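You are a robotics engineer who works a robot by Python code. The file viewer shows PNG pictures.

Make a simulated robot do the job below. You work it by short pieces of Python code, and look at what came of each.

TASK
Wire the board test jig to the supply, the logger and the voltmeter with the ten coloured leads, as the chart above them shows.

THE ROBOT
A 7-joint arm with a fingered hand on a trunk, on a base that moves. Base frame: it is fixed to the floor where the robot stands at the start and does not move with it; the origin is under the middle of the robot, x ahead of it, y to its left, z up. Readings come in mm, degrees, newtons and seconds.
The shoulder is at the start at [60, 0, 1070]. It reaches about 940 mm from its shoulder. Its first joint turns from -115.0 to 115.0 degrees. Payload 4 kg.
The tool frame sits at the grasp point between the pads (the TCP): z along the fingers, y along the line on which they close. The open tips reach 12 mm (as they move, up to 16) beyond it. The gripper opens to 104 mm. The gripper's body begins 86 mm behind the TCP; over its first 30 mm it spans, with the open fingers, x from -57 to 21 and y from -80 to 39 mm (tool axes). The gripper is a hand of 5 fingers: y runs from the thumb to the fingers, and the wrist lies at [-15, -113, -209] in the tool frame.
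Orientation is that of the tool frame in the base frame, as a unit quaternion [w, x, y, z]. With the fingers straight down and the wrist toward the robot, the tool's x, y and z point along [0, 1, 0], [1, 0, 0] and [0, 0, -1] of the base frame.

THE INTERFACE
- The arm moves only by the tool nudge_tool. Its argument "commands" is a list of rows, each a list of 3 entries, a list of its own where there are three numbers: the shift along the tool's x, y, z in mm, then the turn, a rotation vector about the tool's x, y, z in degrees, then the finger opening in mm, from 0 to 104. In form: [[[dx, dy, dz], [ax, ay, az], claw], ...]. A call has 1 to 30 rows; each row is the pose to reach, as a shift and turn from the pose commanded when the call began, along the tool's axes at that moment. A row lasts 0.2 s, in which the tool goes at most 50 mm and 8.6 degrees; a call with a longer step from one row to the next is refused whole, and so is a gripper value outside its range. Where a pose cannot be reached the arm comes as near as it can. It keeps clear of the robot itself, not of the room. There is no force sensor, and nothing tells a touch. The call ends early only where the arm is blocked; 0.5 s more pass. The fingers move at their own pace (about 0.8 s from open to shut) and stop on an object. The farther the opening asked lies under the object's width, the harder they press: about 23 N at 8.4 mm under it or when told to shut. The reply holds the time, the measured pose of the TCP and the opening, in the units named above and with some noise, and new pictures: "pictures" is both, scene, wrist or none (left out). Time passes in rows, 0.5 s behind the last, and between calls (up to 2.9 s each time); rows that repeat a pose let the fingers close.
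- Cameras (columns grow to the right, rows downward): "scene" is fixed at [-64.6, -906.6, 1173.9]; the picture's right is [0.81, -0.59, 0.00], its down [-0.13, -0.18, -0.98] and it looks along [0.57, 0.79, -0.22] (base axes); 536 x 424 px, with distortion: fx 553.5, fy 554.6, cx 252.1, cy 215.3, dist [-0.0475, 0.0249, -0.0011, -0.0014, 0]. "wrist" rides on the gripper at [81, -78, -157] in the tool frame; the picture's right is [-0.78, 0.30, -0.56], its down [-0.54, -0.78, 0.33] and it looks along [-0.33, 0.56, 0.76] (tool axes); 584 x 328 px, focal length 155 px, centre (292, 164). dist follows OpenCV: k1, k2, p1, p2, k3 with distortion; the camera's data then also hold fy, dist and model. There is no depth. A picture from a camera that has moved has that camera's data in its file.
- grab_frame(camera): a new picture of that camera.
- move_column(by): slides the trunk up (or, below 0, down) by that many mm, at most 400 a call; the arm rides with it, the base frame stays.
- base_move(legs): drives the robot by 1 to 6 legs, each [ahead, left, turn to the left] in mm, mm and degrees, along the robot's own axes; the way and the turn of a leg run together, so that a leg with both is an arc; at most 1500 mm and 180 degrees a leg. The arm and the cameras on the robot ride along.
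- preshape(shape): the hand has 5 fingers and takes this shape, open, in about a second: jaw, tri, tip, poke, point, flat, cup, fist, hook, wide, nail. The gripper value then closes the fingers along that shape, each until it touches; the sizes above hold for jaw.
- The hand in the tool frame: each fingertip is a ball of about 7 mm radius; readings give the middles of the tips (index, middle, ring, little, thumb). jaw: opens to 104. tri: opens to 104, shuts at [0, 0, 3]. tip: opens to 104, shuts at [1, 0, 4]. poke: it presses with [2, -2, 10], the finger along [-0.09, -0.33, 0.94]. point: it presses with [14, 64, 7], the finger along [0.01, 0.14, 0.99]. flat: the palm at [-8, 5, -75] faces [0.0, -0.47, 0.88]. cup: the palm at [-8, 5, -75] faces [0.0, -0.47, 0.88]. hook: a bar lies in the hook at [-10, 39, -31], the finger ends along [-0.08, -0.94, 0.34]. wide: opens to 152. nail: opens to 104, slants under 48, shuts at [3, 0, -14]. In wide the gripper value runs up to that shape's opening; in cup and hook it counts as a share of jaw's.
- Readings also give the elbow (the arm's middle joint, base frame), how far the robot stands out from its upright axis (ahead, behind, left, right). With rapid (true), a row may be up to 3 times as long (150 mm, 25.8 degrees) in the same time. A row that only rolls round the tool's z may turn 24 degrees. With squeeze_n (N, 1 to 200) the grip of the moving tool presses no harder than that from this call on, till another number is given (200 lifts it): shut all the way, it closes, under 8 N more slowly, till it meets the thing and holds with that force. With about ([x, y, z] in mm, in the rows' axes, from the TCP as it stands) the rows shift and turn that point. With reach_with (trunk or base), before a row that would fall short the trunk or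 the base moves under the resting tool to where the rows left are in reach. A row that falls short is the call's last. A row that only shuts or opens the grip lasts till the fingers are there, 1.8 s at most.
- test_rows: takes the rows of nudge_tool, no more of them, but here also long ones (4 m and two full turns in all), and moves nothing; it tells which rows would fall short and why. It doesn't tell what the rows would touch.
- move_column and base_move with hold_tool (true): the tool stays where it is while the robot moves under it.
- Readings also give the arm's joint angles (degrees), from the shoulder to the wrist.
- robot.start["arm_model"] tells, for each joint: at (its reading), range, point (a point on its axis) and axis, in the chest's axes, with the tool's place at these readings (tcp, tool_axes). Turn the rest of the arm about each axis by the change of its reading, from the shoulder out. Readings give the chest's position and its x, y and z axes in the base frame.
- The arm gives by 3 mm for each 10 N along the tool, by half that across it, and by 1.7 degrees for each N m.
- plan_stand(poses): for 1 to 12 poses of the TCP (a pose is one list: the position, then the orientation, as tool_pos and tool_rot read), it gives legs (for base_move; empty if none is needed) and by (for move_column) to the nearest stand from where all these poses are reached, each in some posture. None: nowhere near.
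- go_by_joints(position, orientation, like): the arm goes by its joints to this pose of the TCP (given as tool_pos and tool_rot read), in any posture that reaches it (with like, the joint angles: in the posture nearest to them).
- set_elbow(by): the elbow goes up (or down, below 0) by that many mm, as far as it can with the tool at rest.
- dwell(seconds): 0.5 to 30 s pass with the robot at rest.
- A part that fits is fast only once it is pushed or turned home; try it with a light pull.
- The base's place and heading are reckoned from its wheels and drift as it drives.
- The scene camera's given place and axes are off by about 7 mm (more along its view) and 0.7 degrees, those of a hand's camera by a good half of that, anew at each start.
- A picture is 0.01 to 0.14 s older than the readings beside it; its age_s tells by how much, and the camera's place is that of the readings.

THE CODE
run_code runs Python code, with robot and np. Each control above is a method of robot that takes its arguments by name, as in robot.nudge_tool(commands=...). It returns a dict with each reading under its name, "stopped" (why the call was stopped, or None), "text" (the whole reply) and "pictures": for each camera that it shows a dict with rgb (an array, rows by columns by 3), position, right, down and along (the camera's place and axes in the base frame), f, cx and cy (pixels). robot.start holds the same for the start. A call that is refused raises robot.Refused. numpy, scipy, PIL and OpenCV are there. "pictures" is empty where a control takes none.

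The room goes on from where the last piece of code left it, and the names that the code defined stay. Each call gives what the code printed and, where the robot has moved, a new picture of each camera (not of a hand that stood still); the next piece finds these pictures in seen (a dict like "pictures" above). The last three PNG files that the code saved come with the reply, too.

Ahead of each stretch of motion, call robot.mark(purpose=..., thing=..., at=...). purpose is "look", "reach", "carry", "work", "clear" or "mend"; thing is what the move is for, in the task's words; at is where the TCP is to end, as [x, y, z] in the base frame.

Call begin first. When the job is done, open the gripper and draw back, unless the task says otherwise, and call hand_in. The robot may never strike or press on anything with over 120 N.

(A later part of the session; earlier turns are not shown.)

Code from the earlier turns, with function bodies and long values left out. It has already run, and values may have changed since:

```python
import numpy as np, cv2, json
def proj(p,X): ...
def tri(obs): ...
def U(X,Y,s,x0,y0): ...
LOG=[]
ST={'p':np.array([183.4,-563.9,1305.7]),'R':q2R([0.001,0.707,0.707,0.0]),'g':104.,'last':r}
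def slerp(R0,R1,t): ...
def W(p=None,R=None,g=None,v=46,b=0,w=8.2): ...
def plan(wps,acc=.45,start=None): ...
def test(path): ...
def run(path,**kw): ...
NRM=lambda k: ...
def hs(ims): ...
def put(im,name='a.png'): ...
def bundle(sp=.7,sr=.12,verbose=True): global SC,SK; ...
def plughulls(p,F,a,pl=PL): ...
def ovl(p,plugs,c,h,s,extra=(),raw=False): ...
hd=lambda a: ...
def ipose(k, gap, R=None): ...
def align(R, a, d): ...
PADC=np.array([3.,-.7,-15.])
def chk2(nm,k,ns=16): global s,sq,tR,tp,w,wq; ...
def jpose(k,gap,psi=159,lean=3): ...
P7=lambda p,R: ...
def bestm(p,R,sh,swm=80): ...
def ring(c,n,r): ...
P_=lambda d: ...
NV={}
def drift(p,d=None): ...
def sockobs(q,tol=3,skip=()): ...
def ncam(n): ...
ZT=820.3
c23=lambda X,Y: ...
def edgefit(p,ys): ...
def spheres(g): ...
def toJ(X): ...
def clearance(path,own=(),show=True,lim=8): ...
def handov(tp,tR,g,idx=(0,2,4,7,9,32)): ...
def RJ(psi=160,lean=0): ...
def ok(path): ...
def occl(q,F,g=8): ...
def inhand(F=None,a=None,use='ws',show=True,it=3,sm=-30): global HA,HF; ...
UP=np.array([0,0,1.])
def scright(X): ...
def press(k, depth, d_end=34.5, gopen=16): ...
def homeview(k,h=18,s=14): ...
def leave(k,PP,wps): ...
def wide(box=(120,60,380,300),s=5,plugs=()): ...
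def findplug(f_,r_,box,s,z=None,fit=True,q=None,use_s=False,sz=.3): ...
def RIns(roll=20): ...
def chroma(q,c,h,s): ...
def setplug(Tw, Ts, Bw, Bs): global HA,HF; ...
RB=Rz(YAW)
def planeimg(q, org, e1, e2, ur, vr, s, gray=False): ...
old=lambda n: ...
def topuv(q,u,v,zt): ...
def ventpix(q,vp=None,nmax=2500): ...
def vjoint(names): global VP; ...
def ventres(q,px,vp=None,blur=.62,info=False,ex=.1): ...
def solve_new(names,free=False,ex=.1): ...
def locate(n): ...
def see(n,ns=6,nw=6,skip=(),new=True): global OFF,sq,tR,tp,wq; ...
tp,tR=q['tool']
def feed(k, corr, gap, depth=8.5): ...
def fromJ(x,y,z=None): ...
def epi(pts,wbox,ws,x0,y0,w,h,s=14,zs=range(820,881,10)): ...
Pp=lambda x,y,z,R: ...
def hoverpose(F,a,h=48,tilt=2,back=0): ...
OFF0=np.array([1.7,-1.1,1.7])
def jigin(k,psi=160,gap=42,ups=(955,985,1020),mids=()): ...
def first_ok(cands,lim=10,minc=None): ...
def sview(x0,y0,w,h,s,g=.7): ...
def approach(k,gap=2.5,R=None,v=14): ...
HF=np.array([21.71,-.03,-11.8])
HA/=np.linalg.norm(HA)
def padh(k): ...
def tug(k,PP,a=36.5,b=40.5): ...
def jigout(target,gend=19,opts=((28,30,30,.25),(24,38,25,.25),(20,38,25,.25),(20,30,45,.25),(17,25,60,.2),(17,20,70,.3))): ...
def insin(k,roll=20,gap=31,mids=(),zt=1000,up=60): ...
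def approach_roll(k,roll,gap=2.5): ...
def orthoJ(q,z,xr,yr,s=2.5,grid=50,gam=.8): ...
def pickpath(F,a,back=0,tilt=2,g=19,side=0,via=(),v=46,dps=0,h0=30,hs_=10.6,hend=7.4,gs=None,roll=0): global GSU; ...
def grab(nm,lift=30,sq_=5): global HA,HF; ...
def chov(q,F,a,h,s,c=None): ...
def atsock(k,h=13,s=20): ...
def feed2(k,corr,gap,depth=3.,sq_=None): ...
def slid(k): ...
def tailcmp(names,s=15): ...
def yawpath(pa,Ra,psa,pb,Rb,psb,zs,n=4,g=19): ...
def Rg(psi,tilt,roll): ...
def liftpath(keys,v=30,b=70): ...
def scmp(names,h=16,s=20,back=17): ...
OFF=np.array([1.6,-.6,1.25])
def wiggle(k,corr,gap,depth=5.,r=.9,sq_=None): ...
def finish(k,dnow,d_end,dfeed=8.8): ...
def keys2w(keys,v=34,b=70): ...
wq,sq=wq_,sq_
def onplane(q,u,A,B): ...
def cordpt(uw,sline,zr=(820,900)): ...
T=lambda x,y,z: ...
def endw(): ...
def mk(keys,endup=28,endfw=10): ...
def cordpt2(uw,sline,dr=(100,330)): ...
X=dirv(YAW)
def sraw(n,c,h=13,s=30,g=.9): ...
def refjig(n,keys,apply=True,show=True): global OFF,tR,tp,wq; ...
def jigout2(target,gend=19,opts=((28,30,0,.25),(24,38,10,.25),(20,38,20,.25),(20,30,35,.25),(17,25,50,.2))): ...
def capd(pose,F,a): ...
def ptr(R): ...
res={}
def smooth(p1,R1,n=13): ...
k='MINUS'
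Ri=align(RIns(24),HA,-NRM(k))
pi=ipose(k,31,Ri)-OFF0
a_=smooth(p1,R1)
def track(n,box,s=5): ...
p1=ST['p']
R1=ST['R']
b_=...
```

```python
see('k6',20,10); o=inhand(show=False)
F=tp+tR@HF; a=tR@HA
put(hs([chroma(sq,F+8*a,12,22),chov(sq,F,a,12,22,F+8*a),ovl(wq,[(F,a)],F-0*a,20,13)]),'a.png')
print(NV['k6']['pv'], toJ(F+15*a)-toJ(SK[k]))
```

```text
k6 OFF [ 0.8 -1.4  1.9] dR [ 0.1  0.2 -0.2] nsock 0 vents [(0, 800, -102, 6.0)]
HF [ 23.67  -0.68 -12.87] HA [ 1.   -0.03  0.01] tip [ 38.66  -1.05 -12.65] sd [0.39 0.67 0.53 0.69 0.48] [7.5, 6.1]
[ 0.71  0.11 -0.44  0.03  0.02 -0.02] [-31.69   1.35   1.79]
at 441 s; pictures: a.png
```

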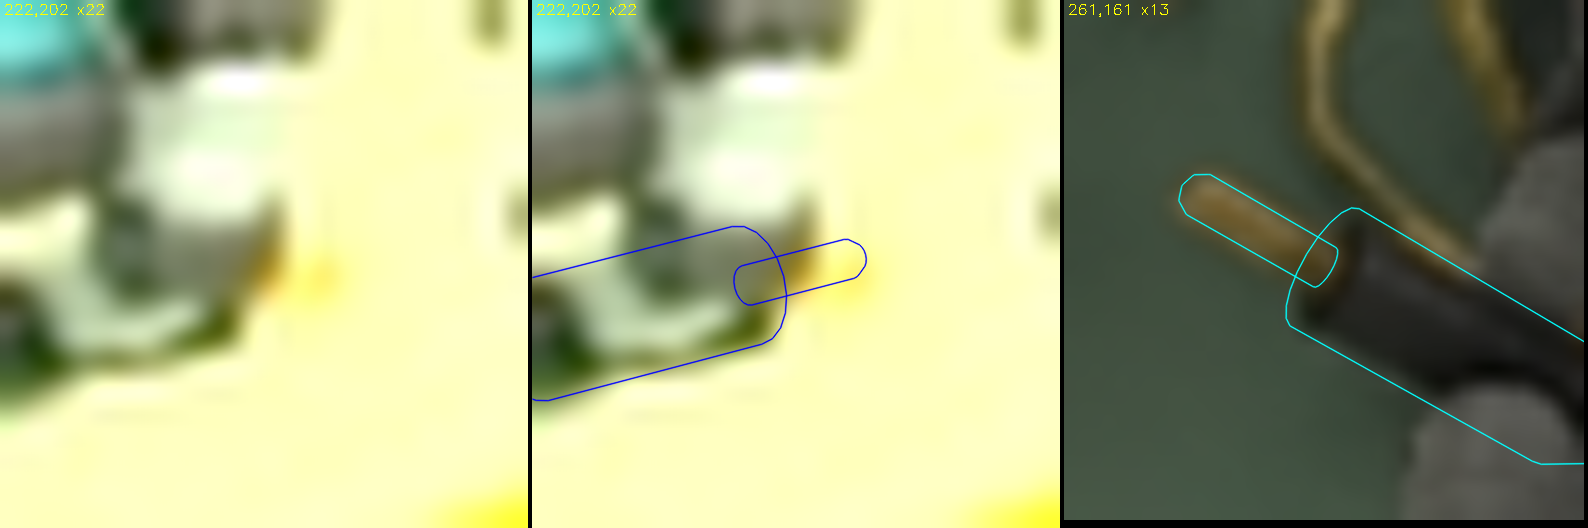

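```python
def ymap(q,c,h=10,s=26,plugs=()):
    uv=proj(q,c)[0]; x0,y0=int(uv[0]-h),int(uv[1]-h); I=q['rgbf'][y0:y0+2*h,x0:x0+2*h]
    Y=(I[...,0]-I[...,2])-0.1*I.mean(2); lo,hi=np.median(Y),Y.max(); Y=np.clip((Y-lo)/(hi-lo),-.2,1)
    im=cv2.resize(((Y+.2)/1.2*255).astype(np.uint8),None,fx=s,fy=s,interpolation=cv2.INTER_CUBIC); im=np.dstack([im]*3)
    J=cv2.resize((np.clip(I/np.percentile(I,99.5),0,1)*255).astype(np.uint8),None,fx=s,fy=s,interpolation=cv2.INTER_LANCZOS4)
    for F,a in plugs:
        for Hh in plughulls(q,F,a):
            for I_ in (im,J): cv2.polylines(I_,[((Hh-[x0,y0])*s*16-8).astype(np.int32)],True,(0,160,255),1,cv2.LINE_AA,4)
    cv2.putText(im,f'{x0},{y0} x{s}',(3,14),0,.5,(255,255,0),1); return hs([im,J])
put(ymap(sq,F+8*a,plugs=[(F,a)]))
```

```text
at 441 s; pictures: a.png
```

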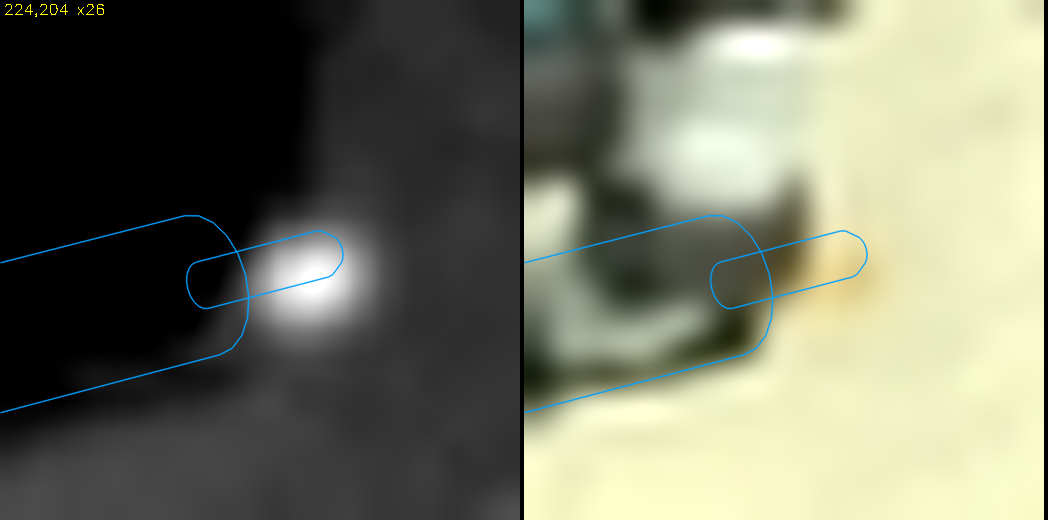

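```python
def along(t,tt=None):
    # slide the in-hand estimate along the wrist camera's rays (t at the front of the body, tt at the tip)
    global HF,HA
    c=tR.T@(wq['position']-tp); T=HF+15*HA; B=HF-20*HA; u=lambda P:(P-c)/np.linalg.norm(P-c); tt=t if tt is None else tt
    T=T+u(T)*tt; B=B+u(B)*(t+(t-tt)*20/15); HA=(T-B)/np.linalg.norm(T-B); HF=T-15*HA; print('HF',HF,'HA',HA.round(3),'tip',T)
along(1.6,1.8)
robot.mark(purpose='carry',thing='black lead plug to supply MINUS',at=[float(v) for v in ipose(k,2.5,ST['R'])])
approach(k,2.5)
see('k7',16,8); atsock(k); put(ymap(sq,SK[k]+6*NRM(k),plugs=[(tp+tR@HF,tR@HA)]),'b.png')
```

```text
HF [ 23.2    0.04 -11.54] HA [ 1.   -0.02  0.03] tip [ 38.19  -0.22 -11.12]
4 rows; near: {}
t=442.2 cmd=[591.5  77.7 891.8] d=[ 0.3 -1.2  2.1] dr=[-0.   0.1 -0.1] gw=7.8 idx=[  3.6   9.9 -14.2] th=[  3.3 -12.3 -14.6] q=[-36  91   1  42 130 -90 -38] ch=1276.8 
k7 OFF [ 0.9 -0.3  1.7] dR [-0.1  0.1  0.1] nsock 0 vents [(0, 800, -100, 5.8)]
tip-mouth [-2.34  1.15 -0.3 ]
mouth px [340. 250.] tip px [318. 254.]
at 442 s; pictures: scene, wrist, a.png, b.png
```

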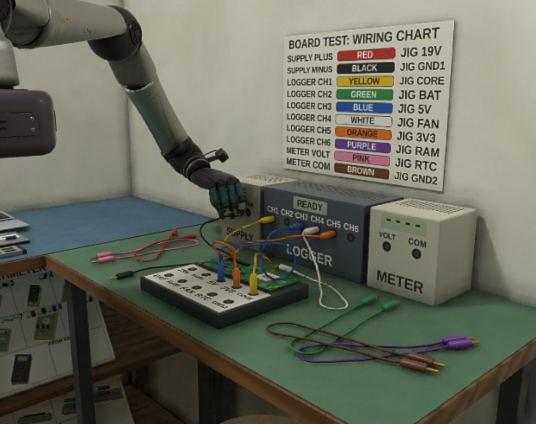

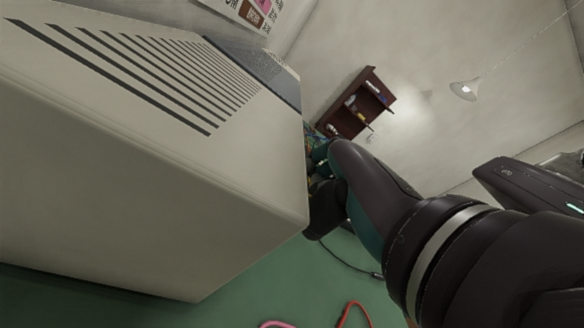

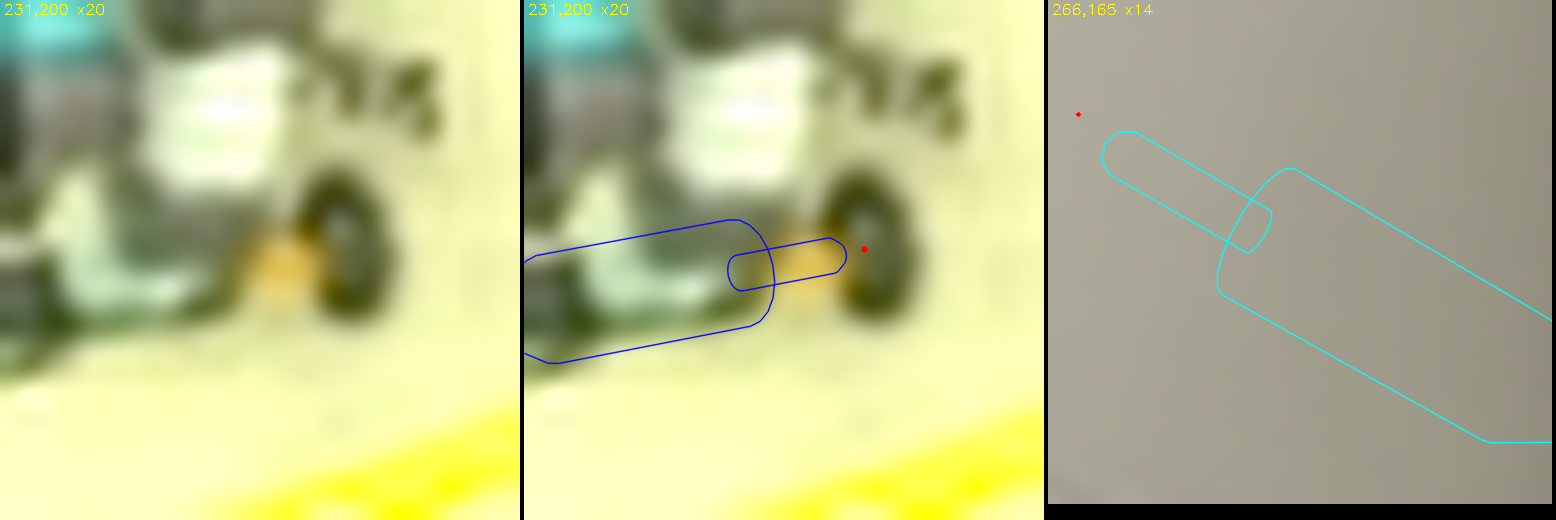

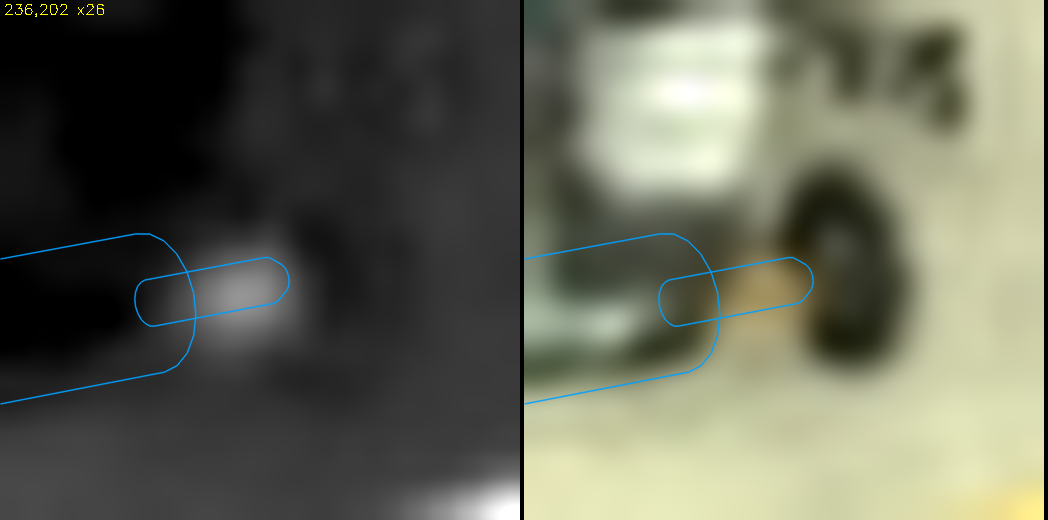

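```python
wiggle(k,(0,-1.0,0.6),2.3,5.2,sq_=10)
see('k8',12,6); put(scmp(['k7','k8']),'a.png'); put(hs([sraw(n,SK[k]+NRM(k)*14,14,22) for n in ('k7','k8')]),'b.png')
```

```text
t=443.9 cmd=[599.1  77.5 892.4] d=[ 0.7 -1.   0.2] dr=[-0.   0.1 -0.1] gw=7.9 idx=[  3.6   9.9 -14.2] th=[  3.3 -12.3 -14.6] q=[-36  92   1  39 129 -91 -39] ch=1276.8 
k8 OFF [ 0.1 -0.   1.1] dR [-0.1  0.2  0.1] nsock 0 vents [(0, 800, -97, 5.7)]
at 444 s; pictures: scene, wrist, a.png, b.png
```

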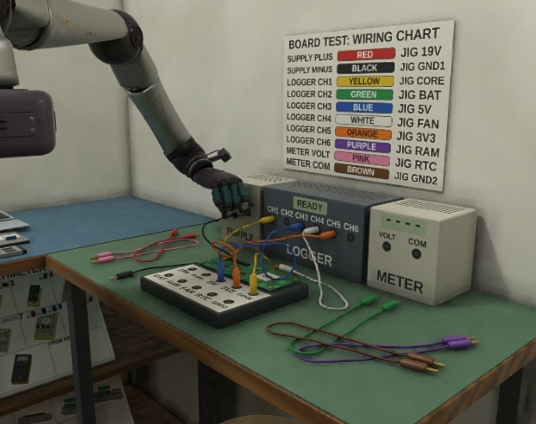

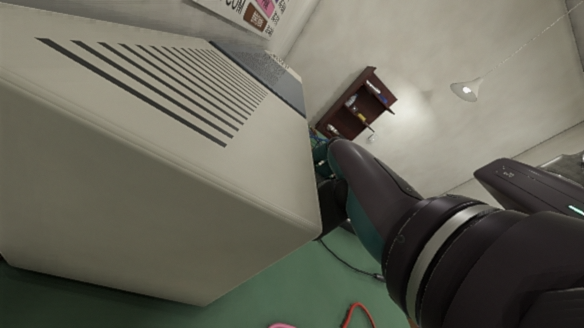

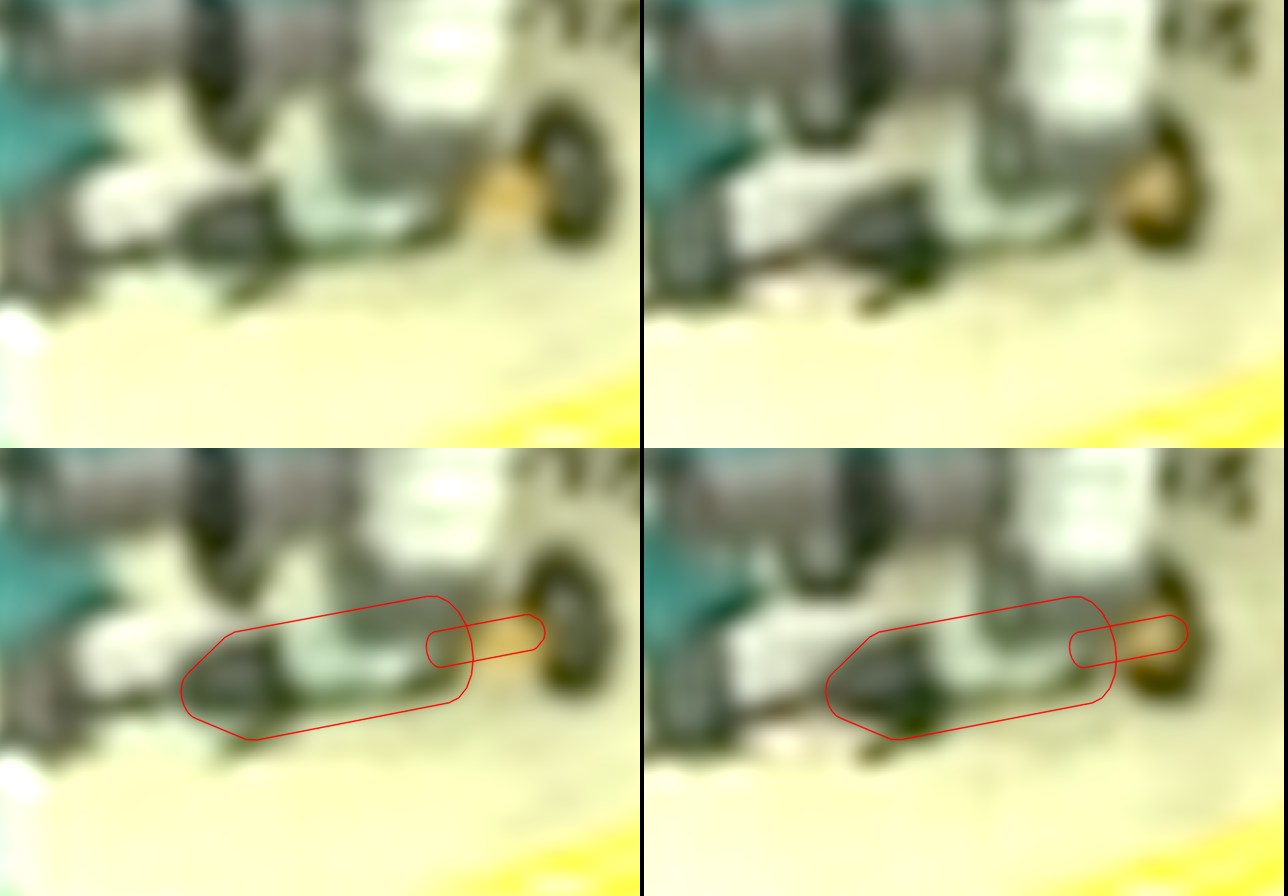

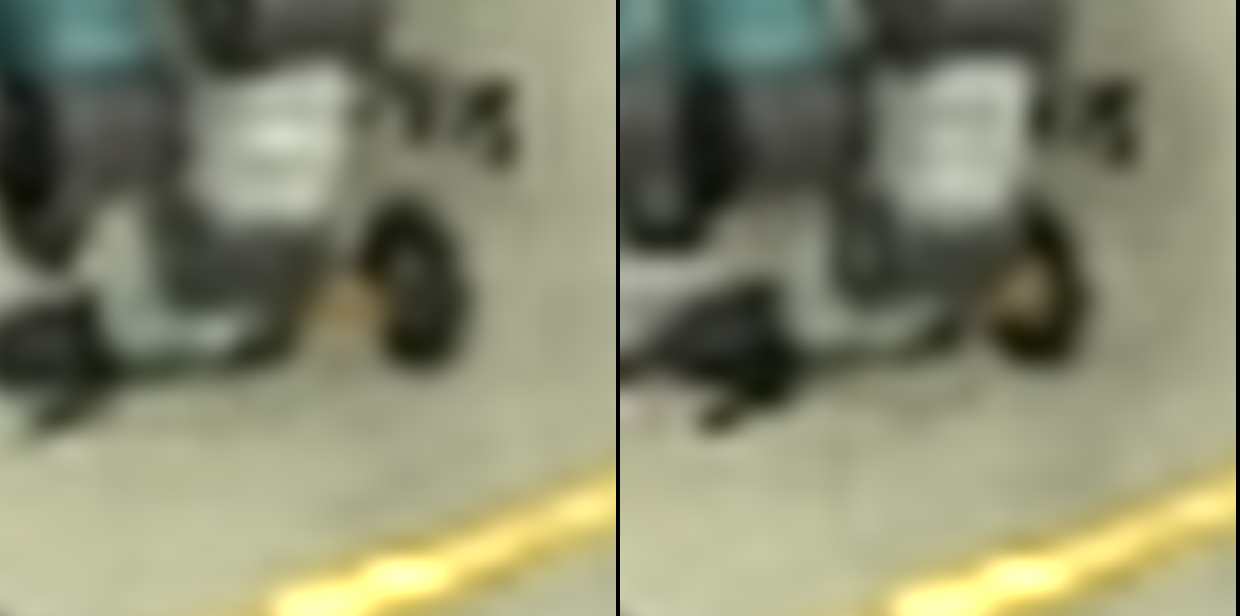

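```python
PP=finish(k,5.2,33); print('padh',padh(k))
see('k9',8,4); put(hs([homeview(k),sraw('k9',SK[k]+NRM(k)*14,14,18)]),'a.png')
```

```text
t=444.7 cmd=[602.6  77.9 892.4] d=[ 1.2 -1.6  0.3] dr=[-0.1 -0.  -0.1] gw=7.9 idx=[  3.6   9.9 -14.2] th=[  2.2 -12.2 -15.1] q=[-36  92   1  38 129 -91 -40] ch=1276.8 
t=448.5 cmd=[596.4  75.  890.2] d=[-5.5 -2.7 -1. ] dr=[-0.2  0.5 -0.2] gw=0.4 idx=[  4.8   1.7 -13.6] th=[  1.6  -6.1 -16.2] q=[-36  92   0  41 131 -90 -38] ch=1280.5 
padh 39.4
k9 OFF [-5.6 -1.8 -0.4] dR [-0.2  0.4  0.1] nsock 0 vents [(0, 800, -102, 5.9)]
at 449 s; pictures: scene, wrist, a.png
```

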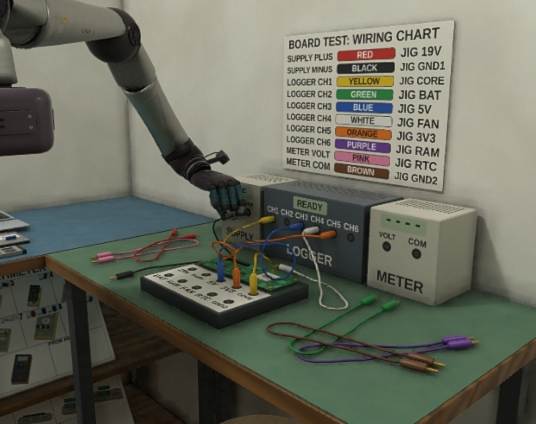

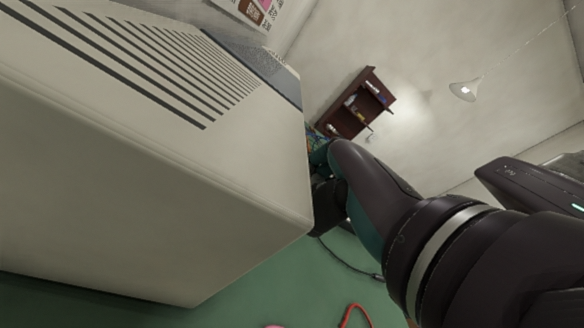

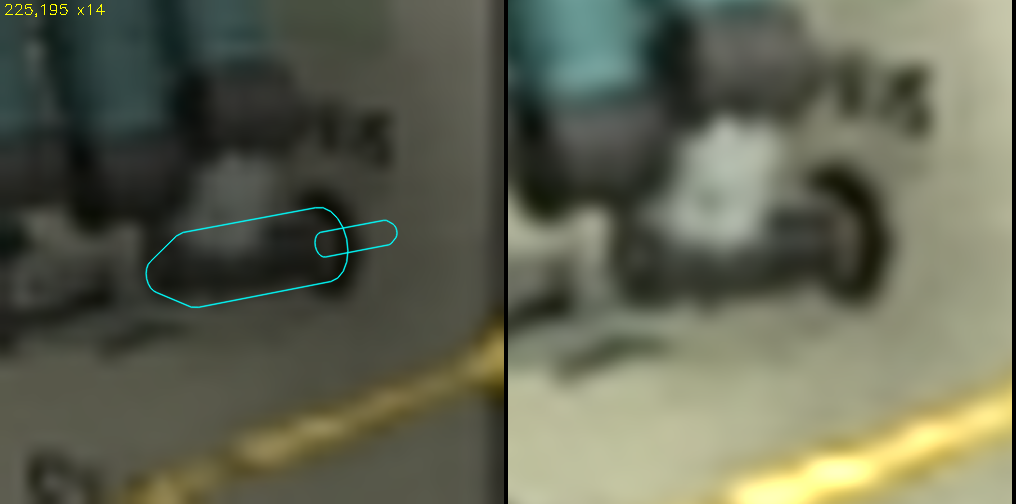

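```python
see('k9',30,2)
put(hs([sraw(n,SK[k]+NRM(k)*18,16,19,1.1) for n in ('k6','k8','k9')]),'a.png')
for L in LOG:
    if L['g']==0 and abs(L['gw'])<6 and abs(toJ(L['p'])[0]-185)<25 and abs(L['p'][2]-892)<14: print(L['clock'],(L['p']-L['cp']).round(1),L['gw'],L['ft'][0],L['ft'][4],np.round(toJ(L['p']+L['R']@PADC)-[224,0,59],1))
```

```text
k9 OFF [-5.7 -1.8 -0.3] dR [-0.2  0.4  0.1] nsock 0 vents [(0, 800, -104, 5.7)]
43.2 [-1.1 -0.6  0.3] 5.2 [  2.7   8.4 -13.5] [  1.7 -12.9 -15.3] [-23.4 -18.7   6.1]
44.2 [-2.3 -0.7 -0.7] 4.6 [  2.7   8.4 -13.5] [  1.  -11.6 -14.5] [-17.1 -18.3   5.1]
48.5 [-3.9 -1.  -0.3] 0.3 [  5.1   2.7 -15. ] [  2.3  -8.4 -16.3] [-42.8 -21.4  -1.1]
49.6 [-3.7 -2.3 -1.4] 0.3 [  5.1   2.7 -15. ] [  2.3  -8.4 -16.3] [-43.3 -22.1  -1.9]
59.9 [-1.6 -2.6  0.7] 0.0 [  4.9   1.8 -15.7] [  2.6  -6.1 -16. ] [-37.7 -23.5  -0.6]
61.0 [ 2.9 -1.5  1.6] 0.0 [  3.7   1.9 -13.7] [  2.  -8. -15.] [-42.  -22.9   0.3]
146.8 [-1.2 -2.7  1.4] 0.1 [  3.6   3.4 -13.6] [  1.6  -8.8 -15.1] [-38.1 103.9   0.5]
147.9 [ 3.5 -2.   1.8] 0.1 [  3.6   3.8 -13.5] [  2.   -9.7 -14.7] [-41.8 104.    0.9]
225.6 [ 0.3 -2.6  0.4] 5.5 [  3.6   8.5 -13.2] [  4.1 -14.  -15.1] [-40.4 -67.2   5.8]
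227.2 [-0.  -1.3  0.2] 5.8 [  3.6   8.5 -13.2] [  2.  -12.9 -15. ] [-28.9 -64.7   6.5]
260.5 [-2.5 -2.8  0.3] 0.0 [  5.4   0.6 -15.3] [  0.8  -7.4 -17.1] [-37.4 -63.8  -1.3]
261.5 [ 3.  -2.2  1.2] 0.0 [  5.4   0.6 -15.3] [  0.4  -8.  -16.2] [-40.3 -63.7  -0.4]
299.0 [-0.8 -1.2  0.7] 4.5 [  4.    9.2 -12.8] [  2.1 -11.5 -16.1] [-33.3  22.6   2.1]
301.6 [ 1.1 -0.6  1.1] 5.7 [  4.    9.2 -12.8] [  2.  -11.6 -16.6] [-37.2  23.3   2. ]
303.2 [ 0.4 -1.8  1.1] 5.7 [  4.    9.2 -12.8] [  2.  -11.6 -16.6] [-30.6  21.8   2.2]
304.2 [ 0.9 -0.9 -0.1] 5.2 [  3.2   8.7 -13. ] [  1.6 -12.3 -16.1] [-26.1  22.6   1. ]
308.5 [-4.6 -3.9  1.1] 0.0 [  4.6   1.4 -13.3] [  1.9  -6.7 -15.6] [-39.6  17.6  -0.7]
309.5 [-3.9 -2.7  2. ] 0.0 [  4.6   1.4 -13.3] [  1.9  -6.7 -15.6] [-37.5  18.8   0.2]
310.5 [ 2.1 -1.7  2.2] 0.0 [  4.6   1.4 -13.3] [ -0.1  -9.2 -15. ] [-41.5  19.3   0.4]
337.9 [ 2.6 -3.3  0.7] 0.0 [  3.8   4.2 -12.9] [  2.4  -4.9 -14.5] [-51.7 125.2  15.3]
448.5 [-5.5 -2.7 -1. ] 0.4 [  4.8   1.7 -13.6] [  1.6  -6.1 -16.2] [-40.  183.3  -2.4]
at 449 s; pictures: a.png
```

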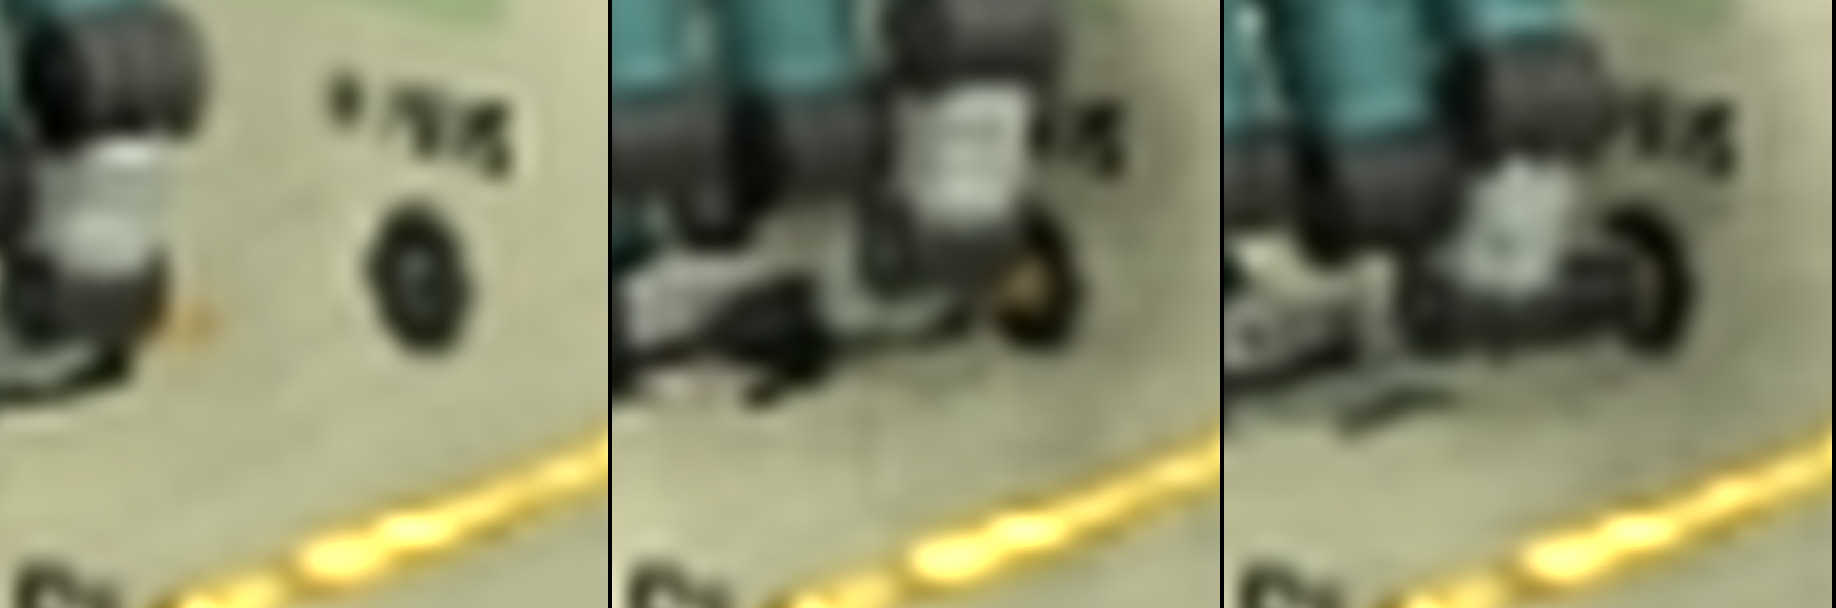

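```python
cor=RB@np.array([0,1.3,2.0]); R=ST['R']
robot.mark(purpose='work',thing='plug into MINUS, press home',at=[float(v) for v in PP(37)])
run([(PP(33)+cor,R,0.),(PP(32.2)+cor,R,0.),(PP(31.4)+cor,R,0.)]); print('padh',padh(k), np.round(toJ(LOG[-1]['p']+LOG[-1]['R']@PADC)-toJ(SK[k]),1))
see('k10',20,2)
put(hs([sraw(n,SK[k]+NRM(k)*18,16,19,1.1) for n in ('k9','k10')]+[homeview(k)]),'a.png')
```

```text
t=449.5 cmd=[597.8  76.5 892.2] d=[-4.3 -3.2 -0.2] dr=[-0.1  0.5 -0.3] gw=0.4 idx=[  4.8   1.7 -13.6] th=[  1.6  -6.1 -16.2] q=[-36  92   0  40 130 -90 -39] ch=1279.8 
padh 36.8 [-37.5  -1.    0.4]
k10 OFF [-4.  -2.  -0.4] dR [-0.3  0.5 -0. ] nsock 0 vents [(0, 800, -96, 6.2)]
at 450 s; pictures: scene, wrist, a.png
```

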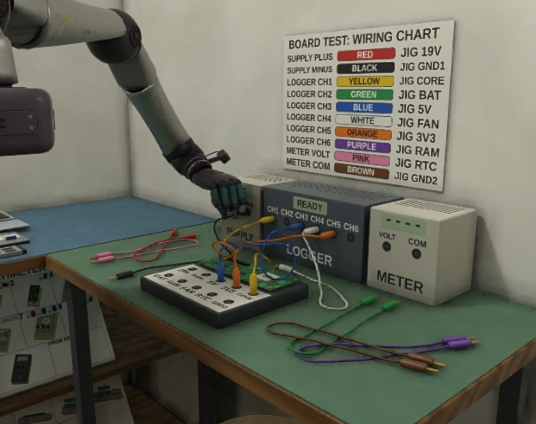

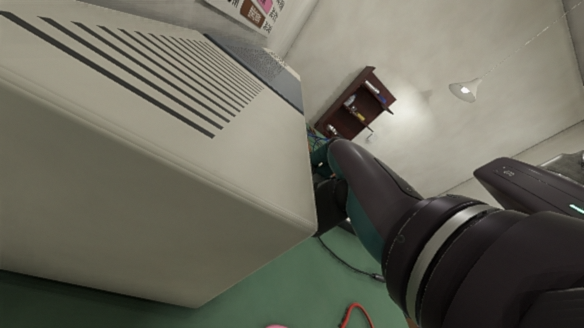

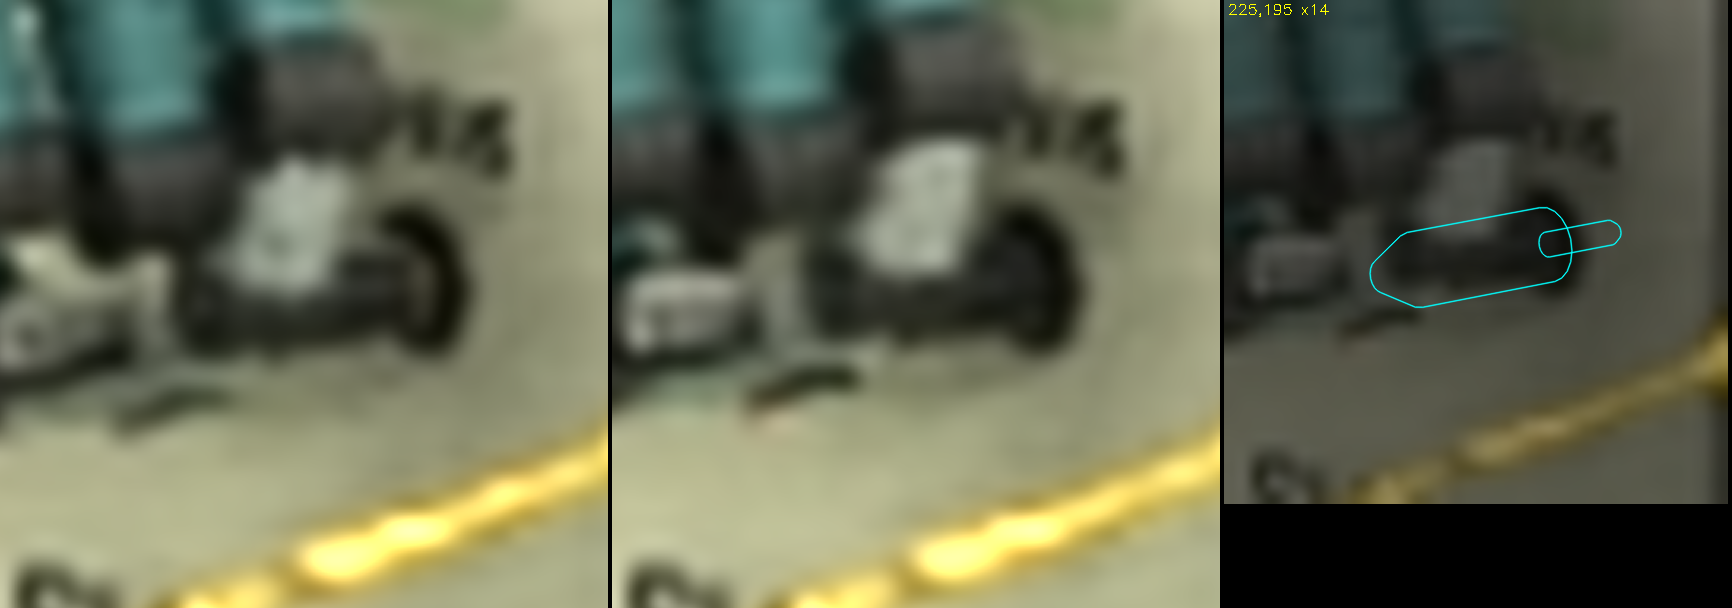

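```python
PP0=PP; PP=lambda d:PP0(d)+cor*.5
tug(k,PP,38,42)
see('k11',12,2); put(hs([sraw(n,SK[k]+NRM(k)*18,16,19,1.1) for n in ('k10','k11')]),'a.png')
FK,aK=findplug((330,745),(440,722),(70,170),7,q=sq); print(toJ(FK))
ph,Rh=hoverpose(FK,aK,h=45)
def insout(k,wps,bk=27,out=8):
    p0=ST['p']; R=ST['R']; p1=p0-R[:,2]*bk+NRM(k)*out
    return [(p0,R,20.)]+plan([W(p1,R,20,v=25,b=14)]+wps(p1,R),start=dict(p=p0,R=R,g=20.))
psb=hd(aK); psb=psb-360 if psb>0 else psb
cA=insout(k,lambda p1,R:[W(Pp(110,195,975,Rg(-30,0,15)),Rg(-30,0,15),19,b=50),W(Pp(30,195,975,Rg(-95,0,5)),Rg(-95,0,5),19,b=60),W(Pp(-45,193,930,Rg(-150,0,0)),Rg(-150,0,0),19,b=40),W(ph,Rh,19)])
cB=insout(k,lambda p1,R:[W(Pp(110,195,975,Rg(30,0,15)),Rg(30,0,15),19,b=50),W(Pp(30,195,975,Rg(100,0,5)),Rg(100,0,5),19,b=60),W(Pp(-45,193,930,Rg(165,0,0)),Rg(165,0,0),19,b=40),W(ph,Rh,19)])
for c in (cA,cB): print(len(c),test(c)[:250]); clearance(c[2:],lim=15)
```

```text
t=450.5 cmd=[587.3  74.8 891.2] d=[ 3.2 -2.1  1.1] dr=[-0.1  0.2 -0.1] gw=0.4 idx=[  4.8   1.7 -13.6] th=[  2.1  -6.9 -14.4] q=[-36  90   0  43 130 -89 -37] ch=1280.8 
pads after pull 39.9
k11 OFF [ 3.1 -1.3  1.4] dR [-0.2  0.2  0.1] nsock 0 vents [(0, 800, -98, 5.7)]
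F [309.2   58.54 826.31] hd -176.8 az -0.004 [5.9]
[-100.4   191.29  -19.74]
27 every row is in reach
fingertips at the last pose, as now bent (base frame): [[327.0, 63.0, 865.0], [341.0, 59.0, 908.0], [358.0, 58.0, 914.0], [370.0, 57.0, 919.0], [329.0, 54.0, 866.0]]
25 rows; near: {}
26 every row is in reach
fingertips at the last pose, as now bent (base frame): [[327.0, 63.0, 865.0], [341.0, 59.0, 908.0], [358.0, 58.0, 914.0], [370.0, 57.0, 919.0], [329.0, 54.0, 866.0]]
24 rows; near: {}
at 451 s; pictures: scene, wrist, a.png
```

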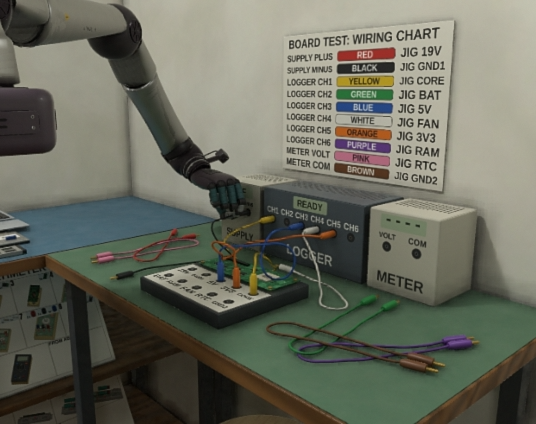

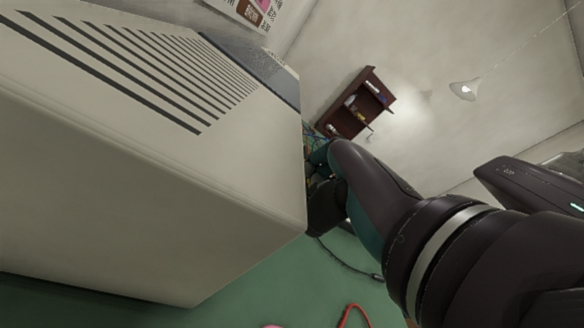

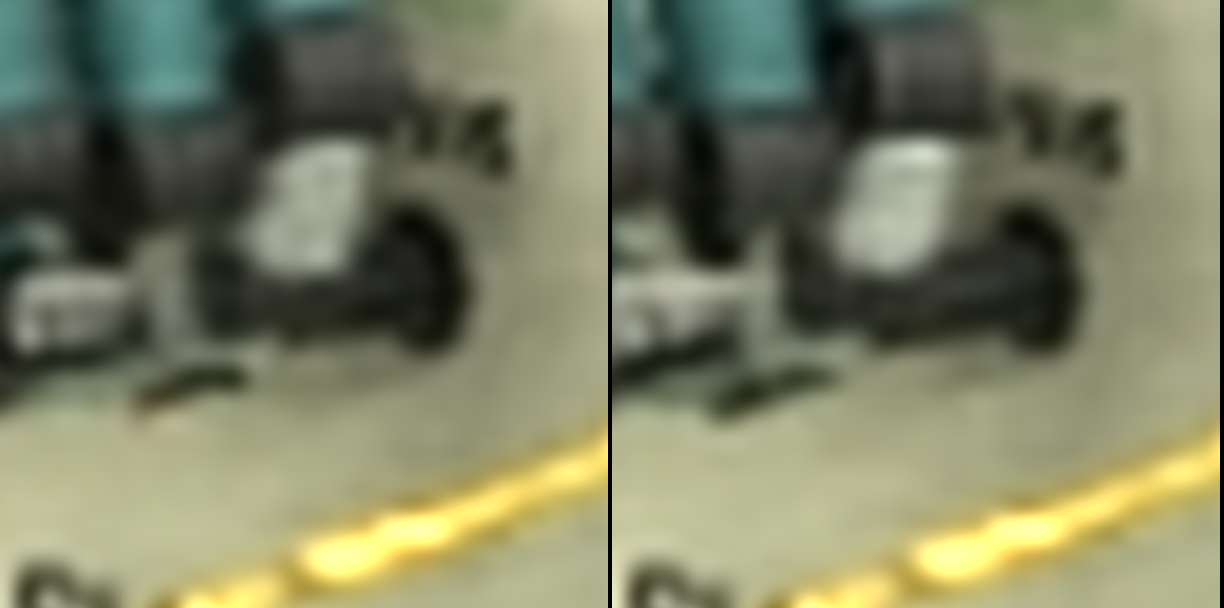

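```python
HFs,HAs=HF.copy(),HA.copy()
Rj=align(RJ(160),HA,-NRM('GND1')); pj=ipose('GND1',40,Rj)-OFF0
keys=[((-50,190,930),(-180,-10,0)),((40,150,1000),(-190,-40,0)),((60,75,985),(-200,-75,0))]
nxt=plan(keys2w(keys)+[W(pj+UP*25+X*8,Rj,0,v=30,b=18),W(pj,Rj,0,v=14)],start=dict(p=ph,R=Rh,g=0.))
for c in (cA,cB): print(test(c+nxt+[(pj-UP*52,Rj,0.)])[:250])
```

```text
every row is in reach
fingertips at the last pose, as now bent (base frame): [[421.0, -76.0, 869.0], [379.0, -66.0, 882.0], [373.0, -66.0, 899.0], [367.0, -65.0, 912.0], [417.0, -84.0, 871.0]]
every row is in reach
fingertips at the last pose, as now bent (base frame): [[421.0, -76.0, 869.0], [379.0, -66.0, 882.0], [373.0, -66.0, 899.0], [367.0, -65.0, 912.0], [417.0, -84.0, 871.0]]
at 451 s; pictures: scene, wrist
```

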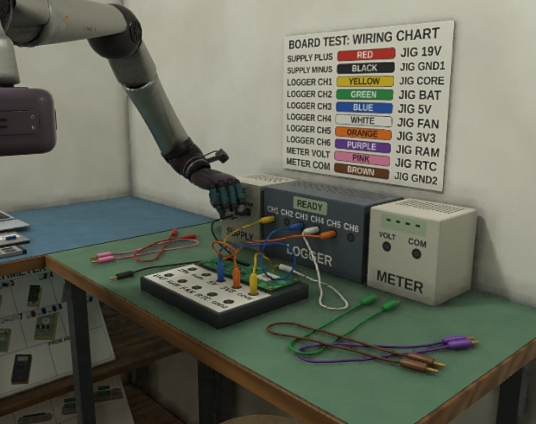

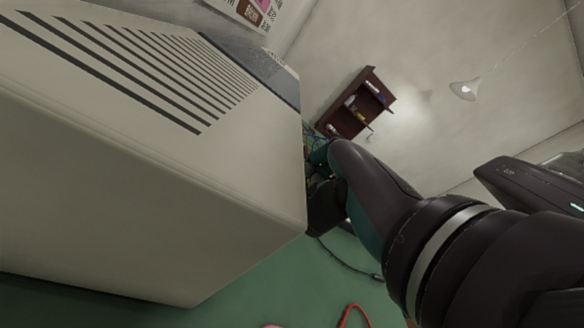

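```python
def insrel(k,bk=28,out=8):
    p0=ST['p']; R=ST['R']; p1=p0-R[:,2]*bk+NRM(k)*out
    robot.mark(purpose='clear',thing='plug in %s'%k,at=[float(v) for v in p1])
    run([(p0,R,20.)]+plan([W(p1,R,20,v=25)],start=dict(p=p0,R=R,g=20.)),squeeze_n=200)
insrel(k)
path=plan([W(Pp(110,195,975,Rg(-30,0,15)),Rg(-30,0,15),19,b=50),W(Pp(30,195,975,Rg(-95,0,5)),Rg(-95,0,5),19,b=60),W(Pp(-45,193,930,Rg(-150,0,0)),Rg(-150,0,0),19,b=40),W(ph,Rh,19)]); ok(path)
robot.mark(purpose='reach',thing='second black plug',at=[float(v) for v in ph-UP*38])
run(path)
see('k12',6,8); put(wide((150,40,450,328),4),'a.png'); put(sview(70,170,220,130,7),'b.png')
```

```text
t=452.6 cmd=[577.4  85.2 916.7] d=[ 2.  -2.1  0.1] dr=[-0.   0.4 -0.1] gw=20.6 idx=[  3.5  17.1 -14.2] th=[  2.  -17.8 -14.6] q=[-37  86   1  48 130 -90 -36] ch=1280.4 
t=458.5 cmd=[329.6  61.6 848.6] d=[-0.4 -0.2  3.1] dr=[ 0.   0.2 -0.2] gw=19.7 idx=[  2.5  17.3 -14.4] th=[  2.3 -16.5 -14.4] q=[ 29  81  36 116 141  -3 109] ch=1281.5 
k12 OFF [-0.8 -1.4  4. ] dR [0.2 0.3 0.2] nsock 0 vents []
at 459 s; pictures: scene, wrist, a.png, b.png
```

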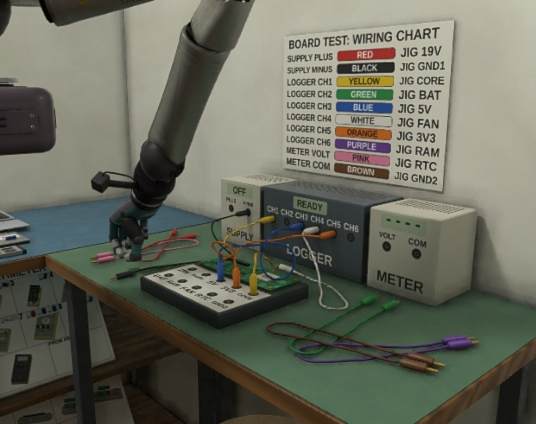

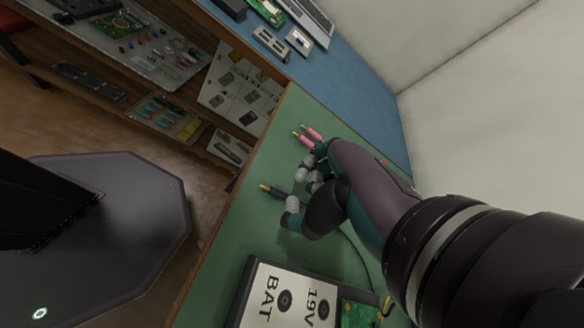

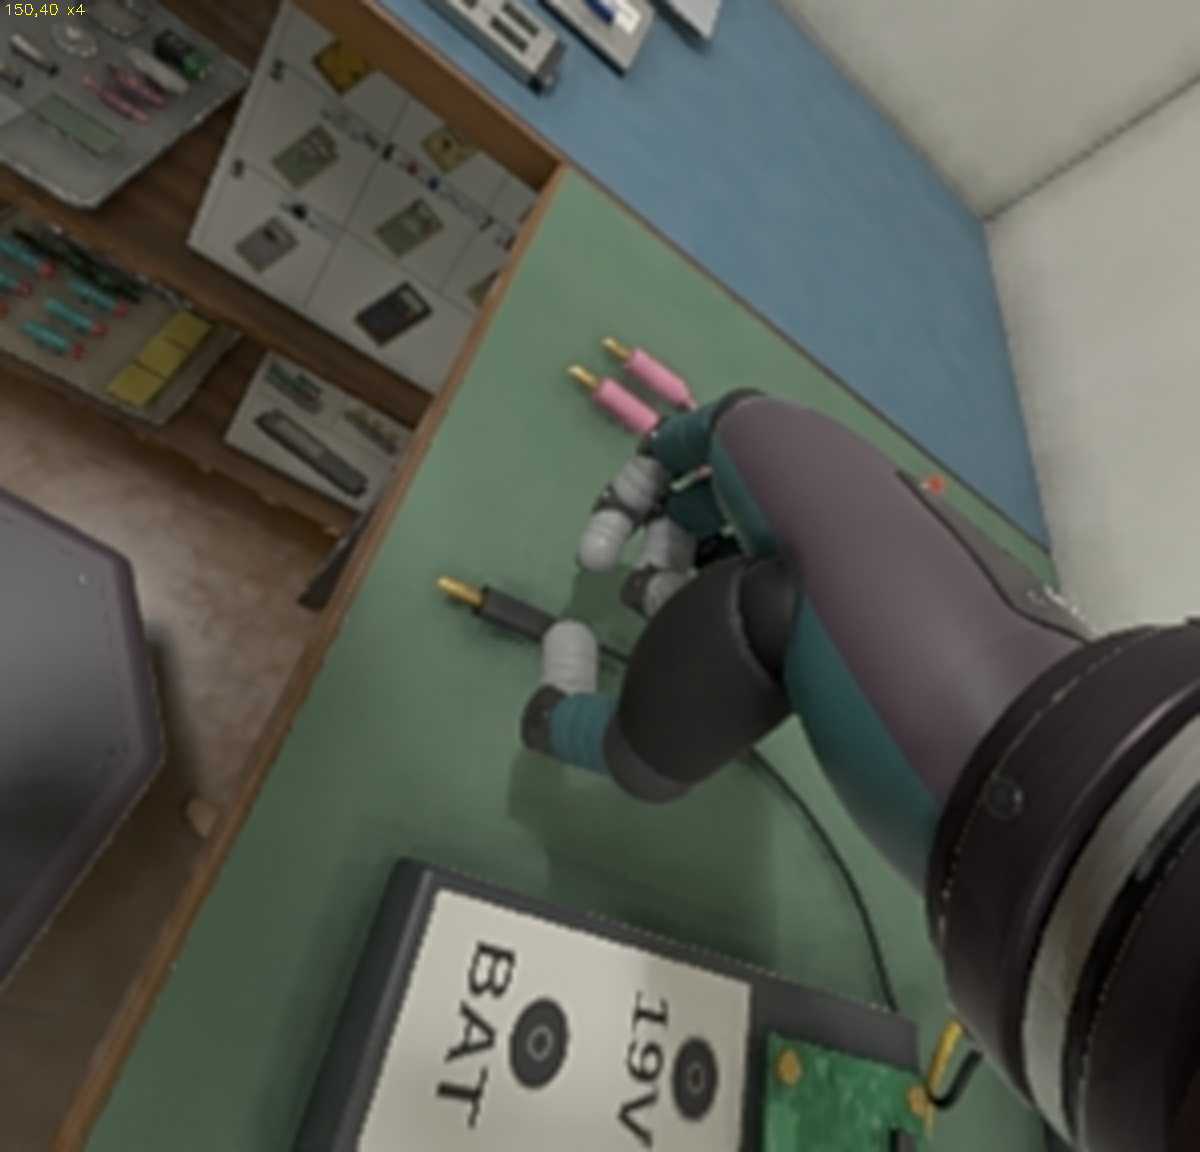

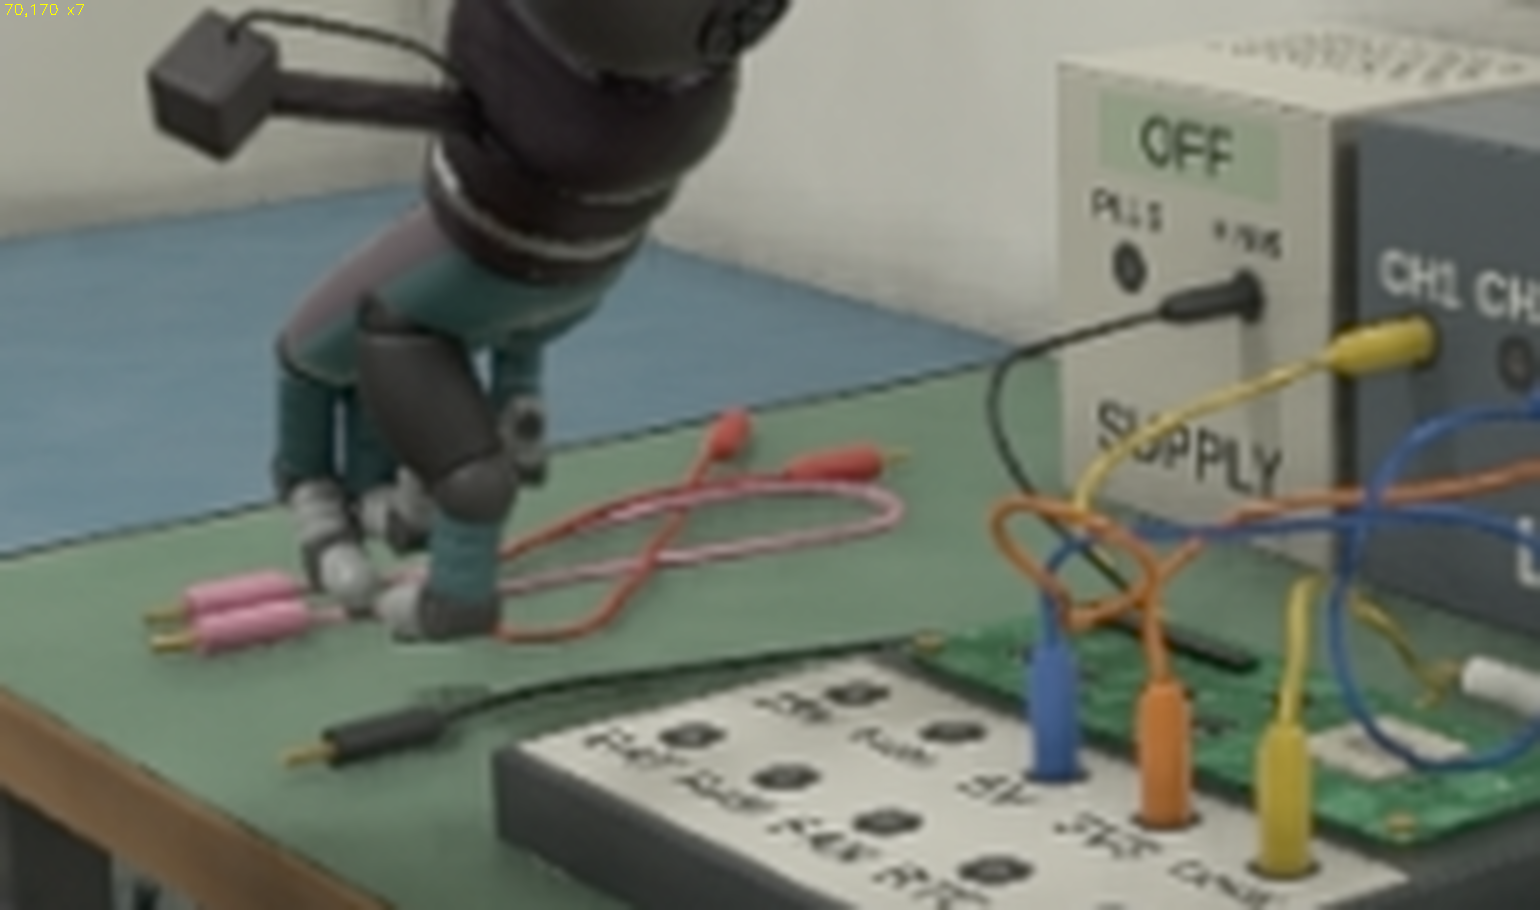

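```python
F,a=findplug((483,600),(575,640),(150,40),4); print(toJ(F))
Fs,as_=findplug((483,600),(575,640),(150,40),4,use_s=True)
put(hs([ovl(wq,[(F,a)],F-10*a,26,12),ovl(sq,[(F,a)],F-10*a,20,15)]),'a.png')
print([ (L['p']-L['cp']).round(1) for L in LOG[-1:]], OFF)
```

```text
F [308.71  60.13 826.3 ] hd -173.7 az -0.0 [7.0]
[-100.73  192.92  -19.75]
F [309.24  60.46 825.55] hd -173.8 az 0.005 [7.2, 5.0]
[array([-0.4, -0.2,  3.1])] [-0.85 -1.37  3.99]
at 459 s; pictures: a.png
```

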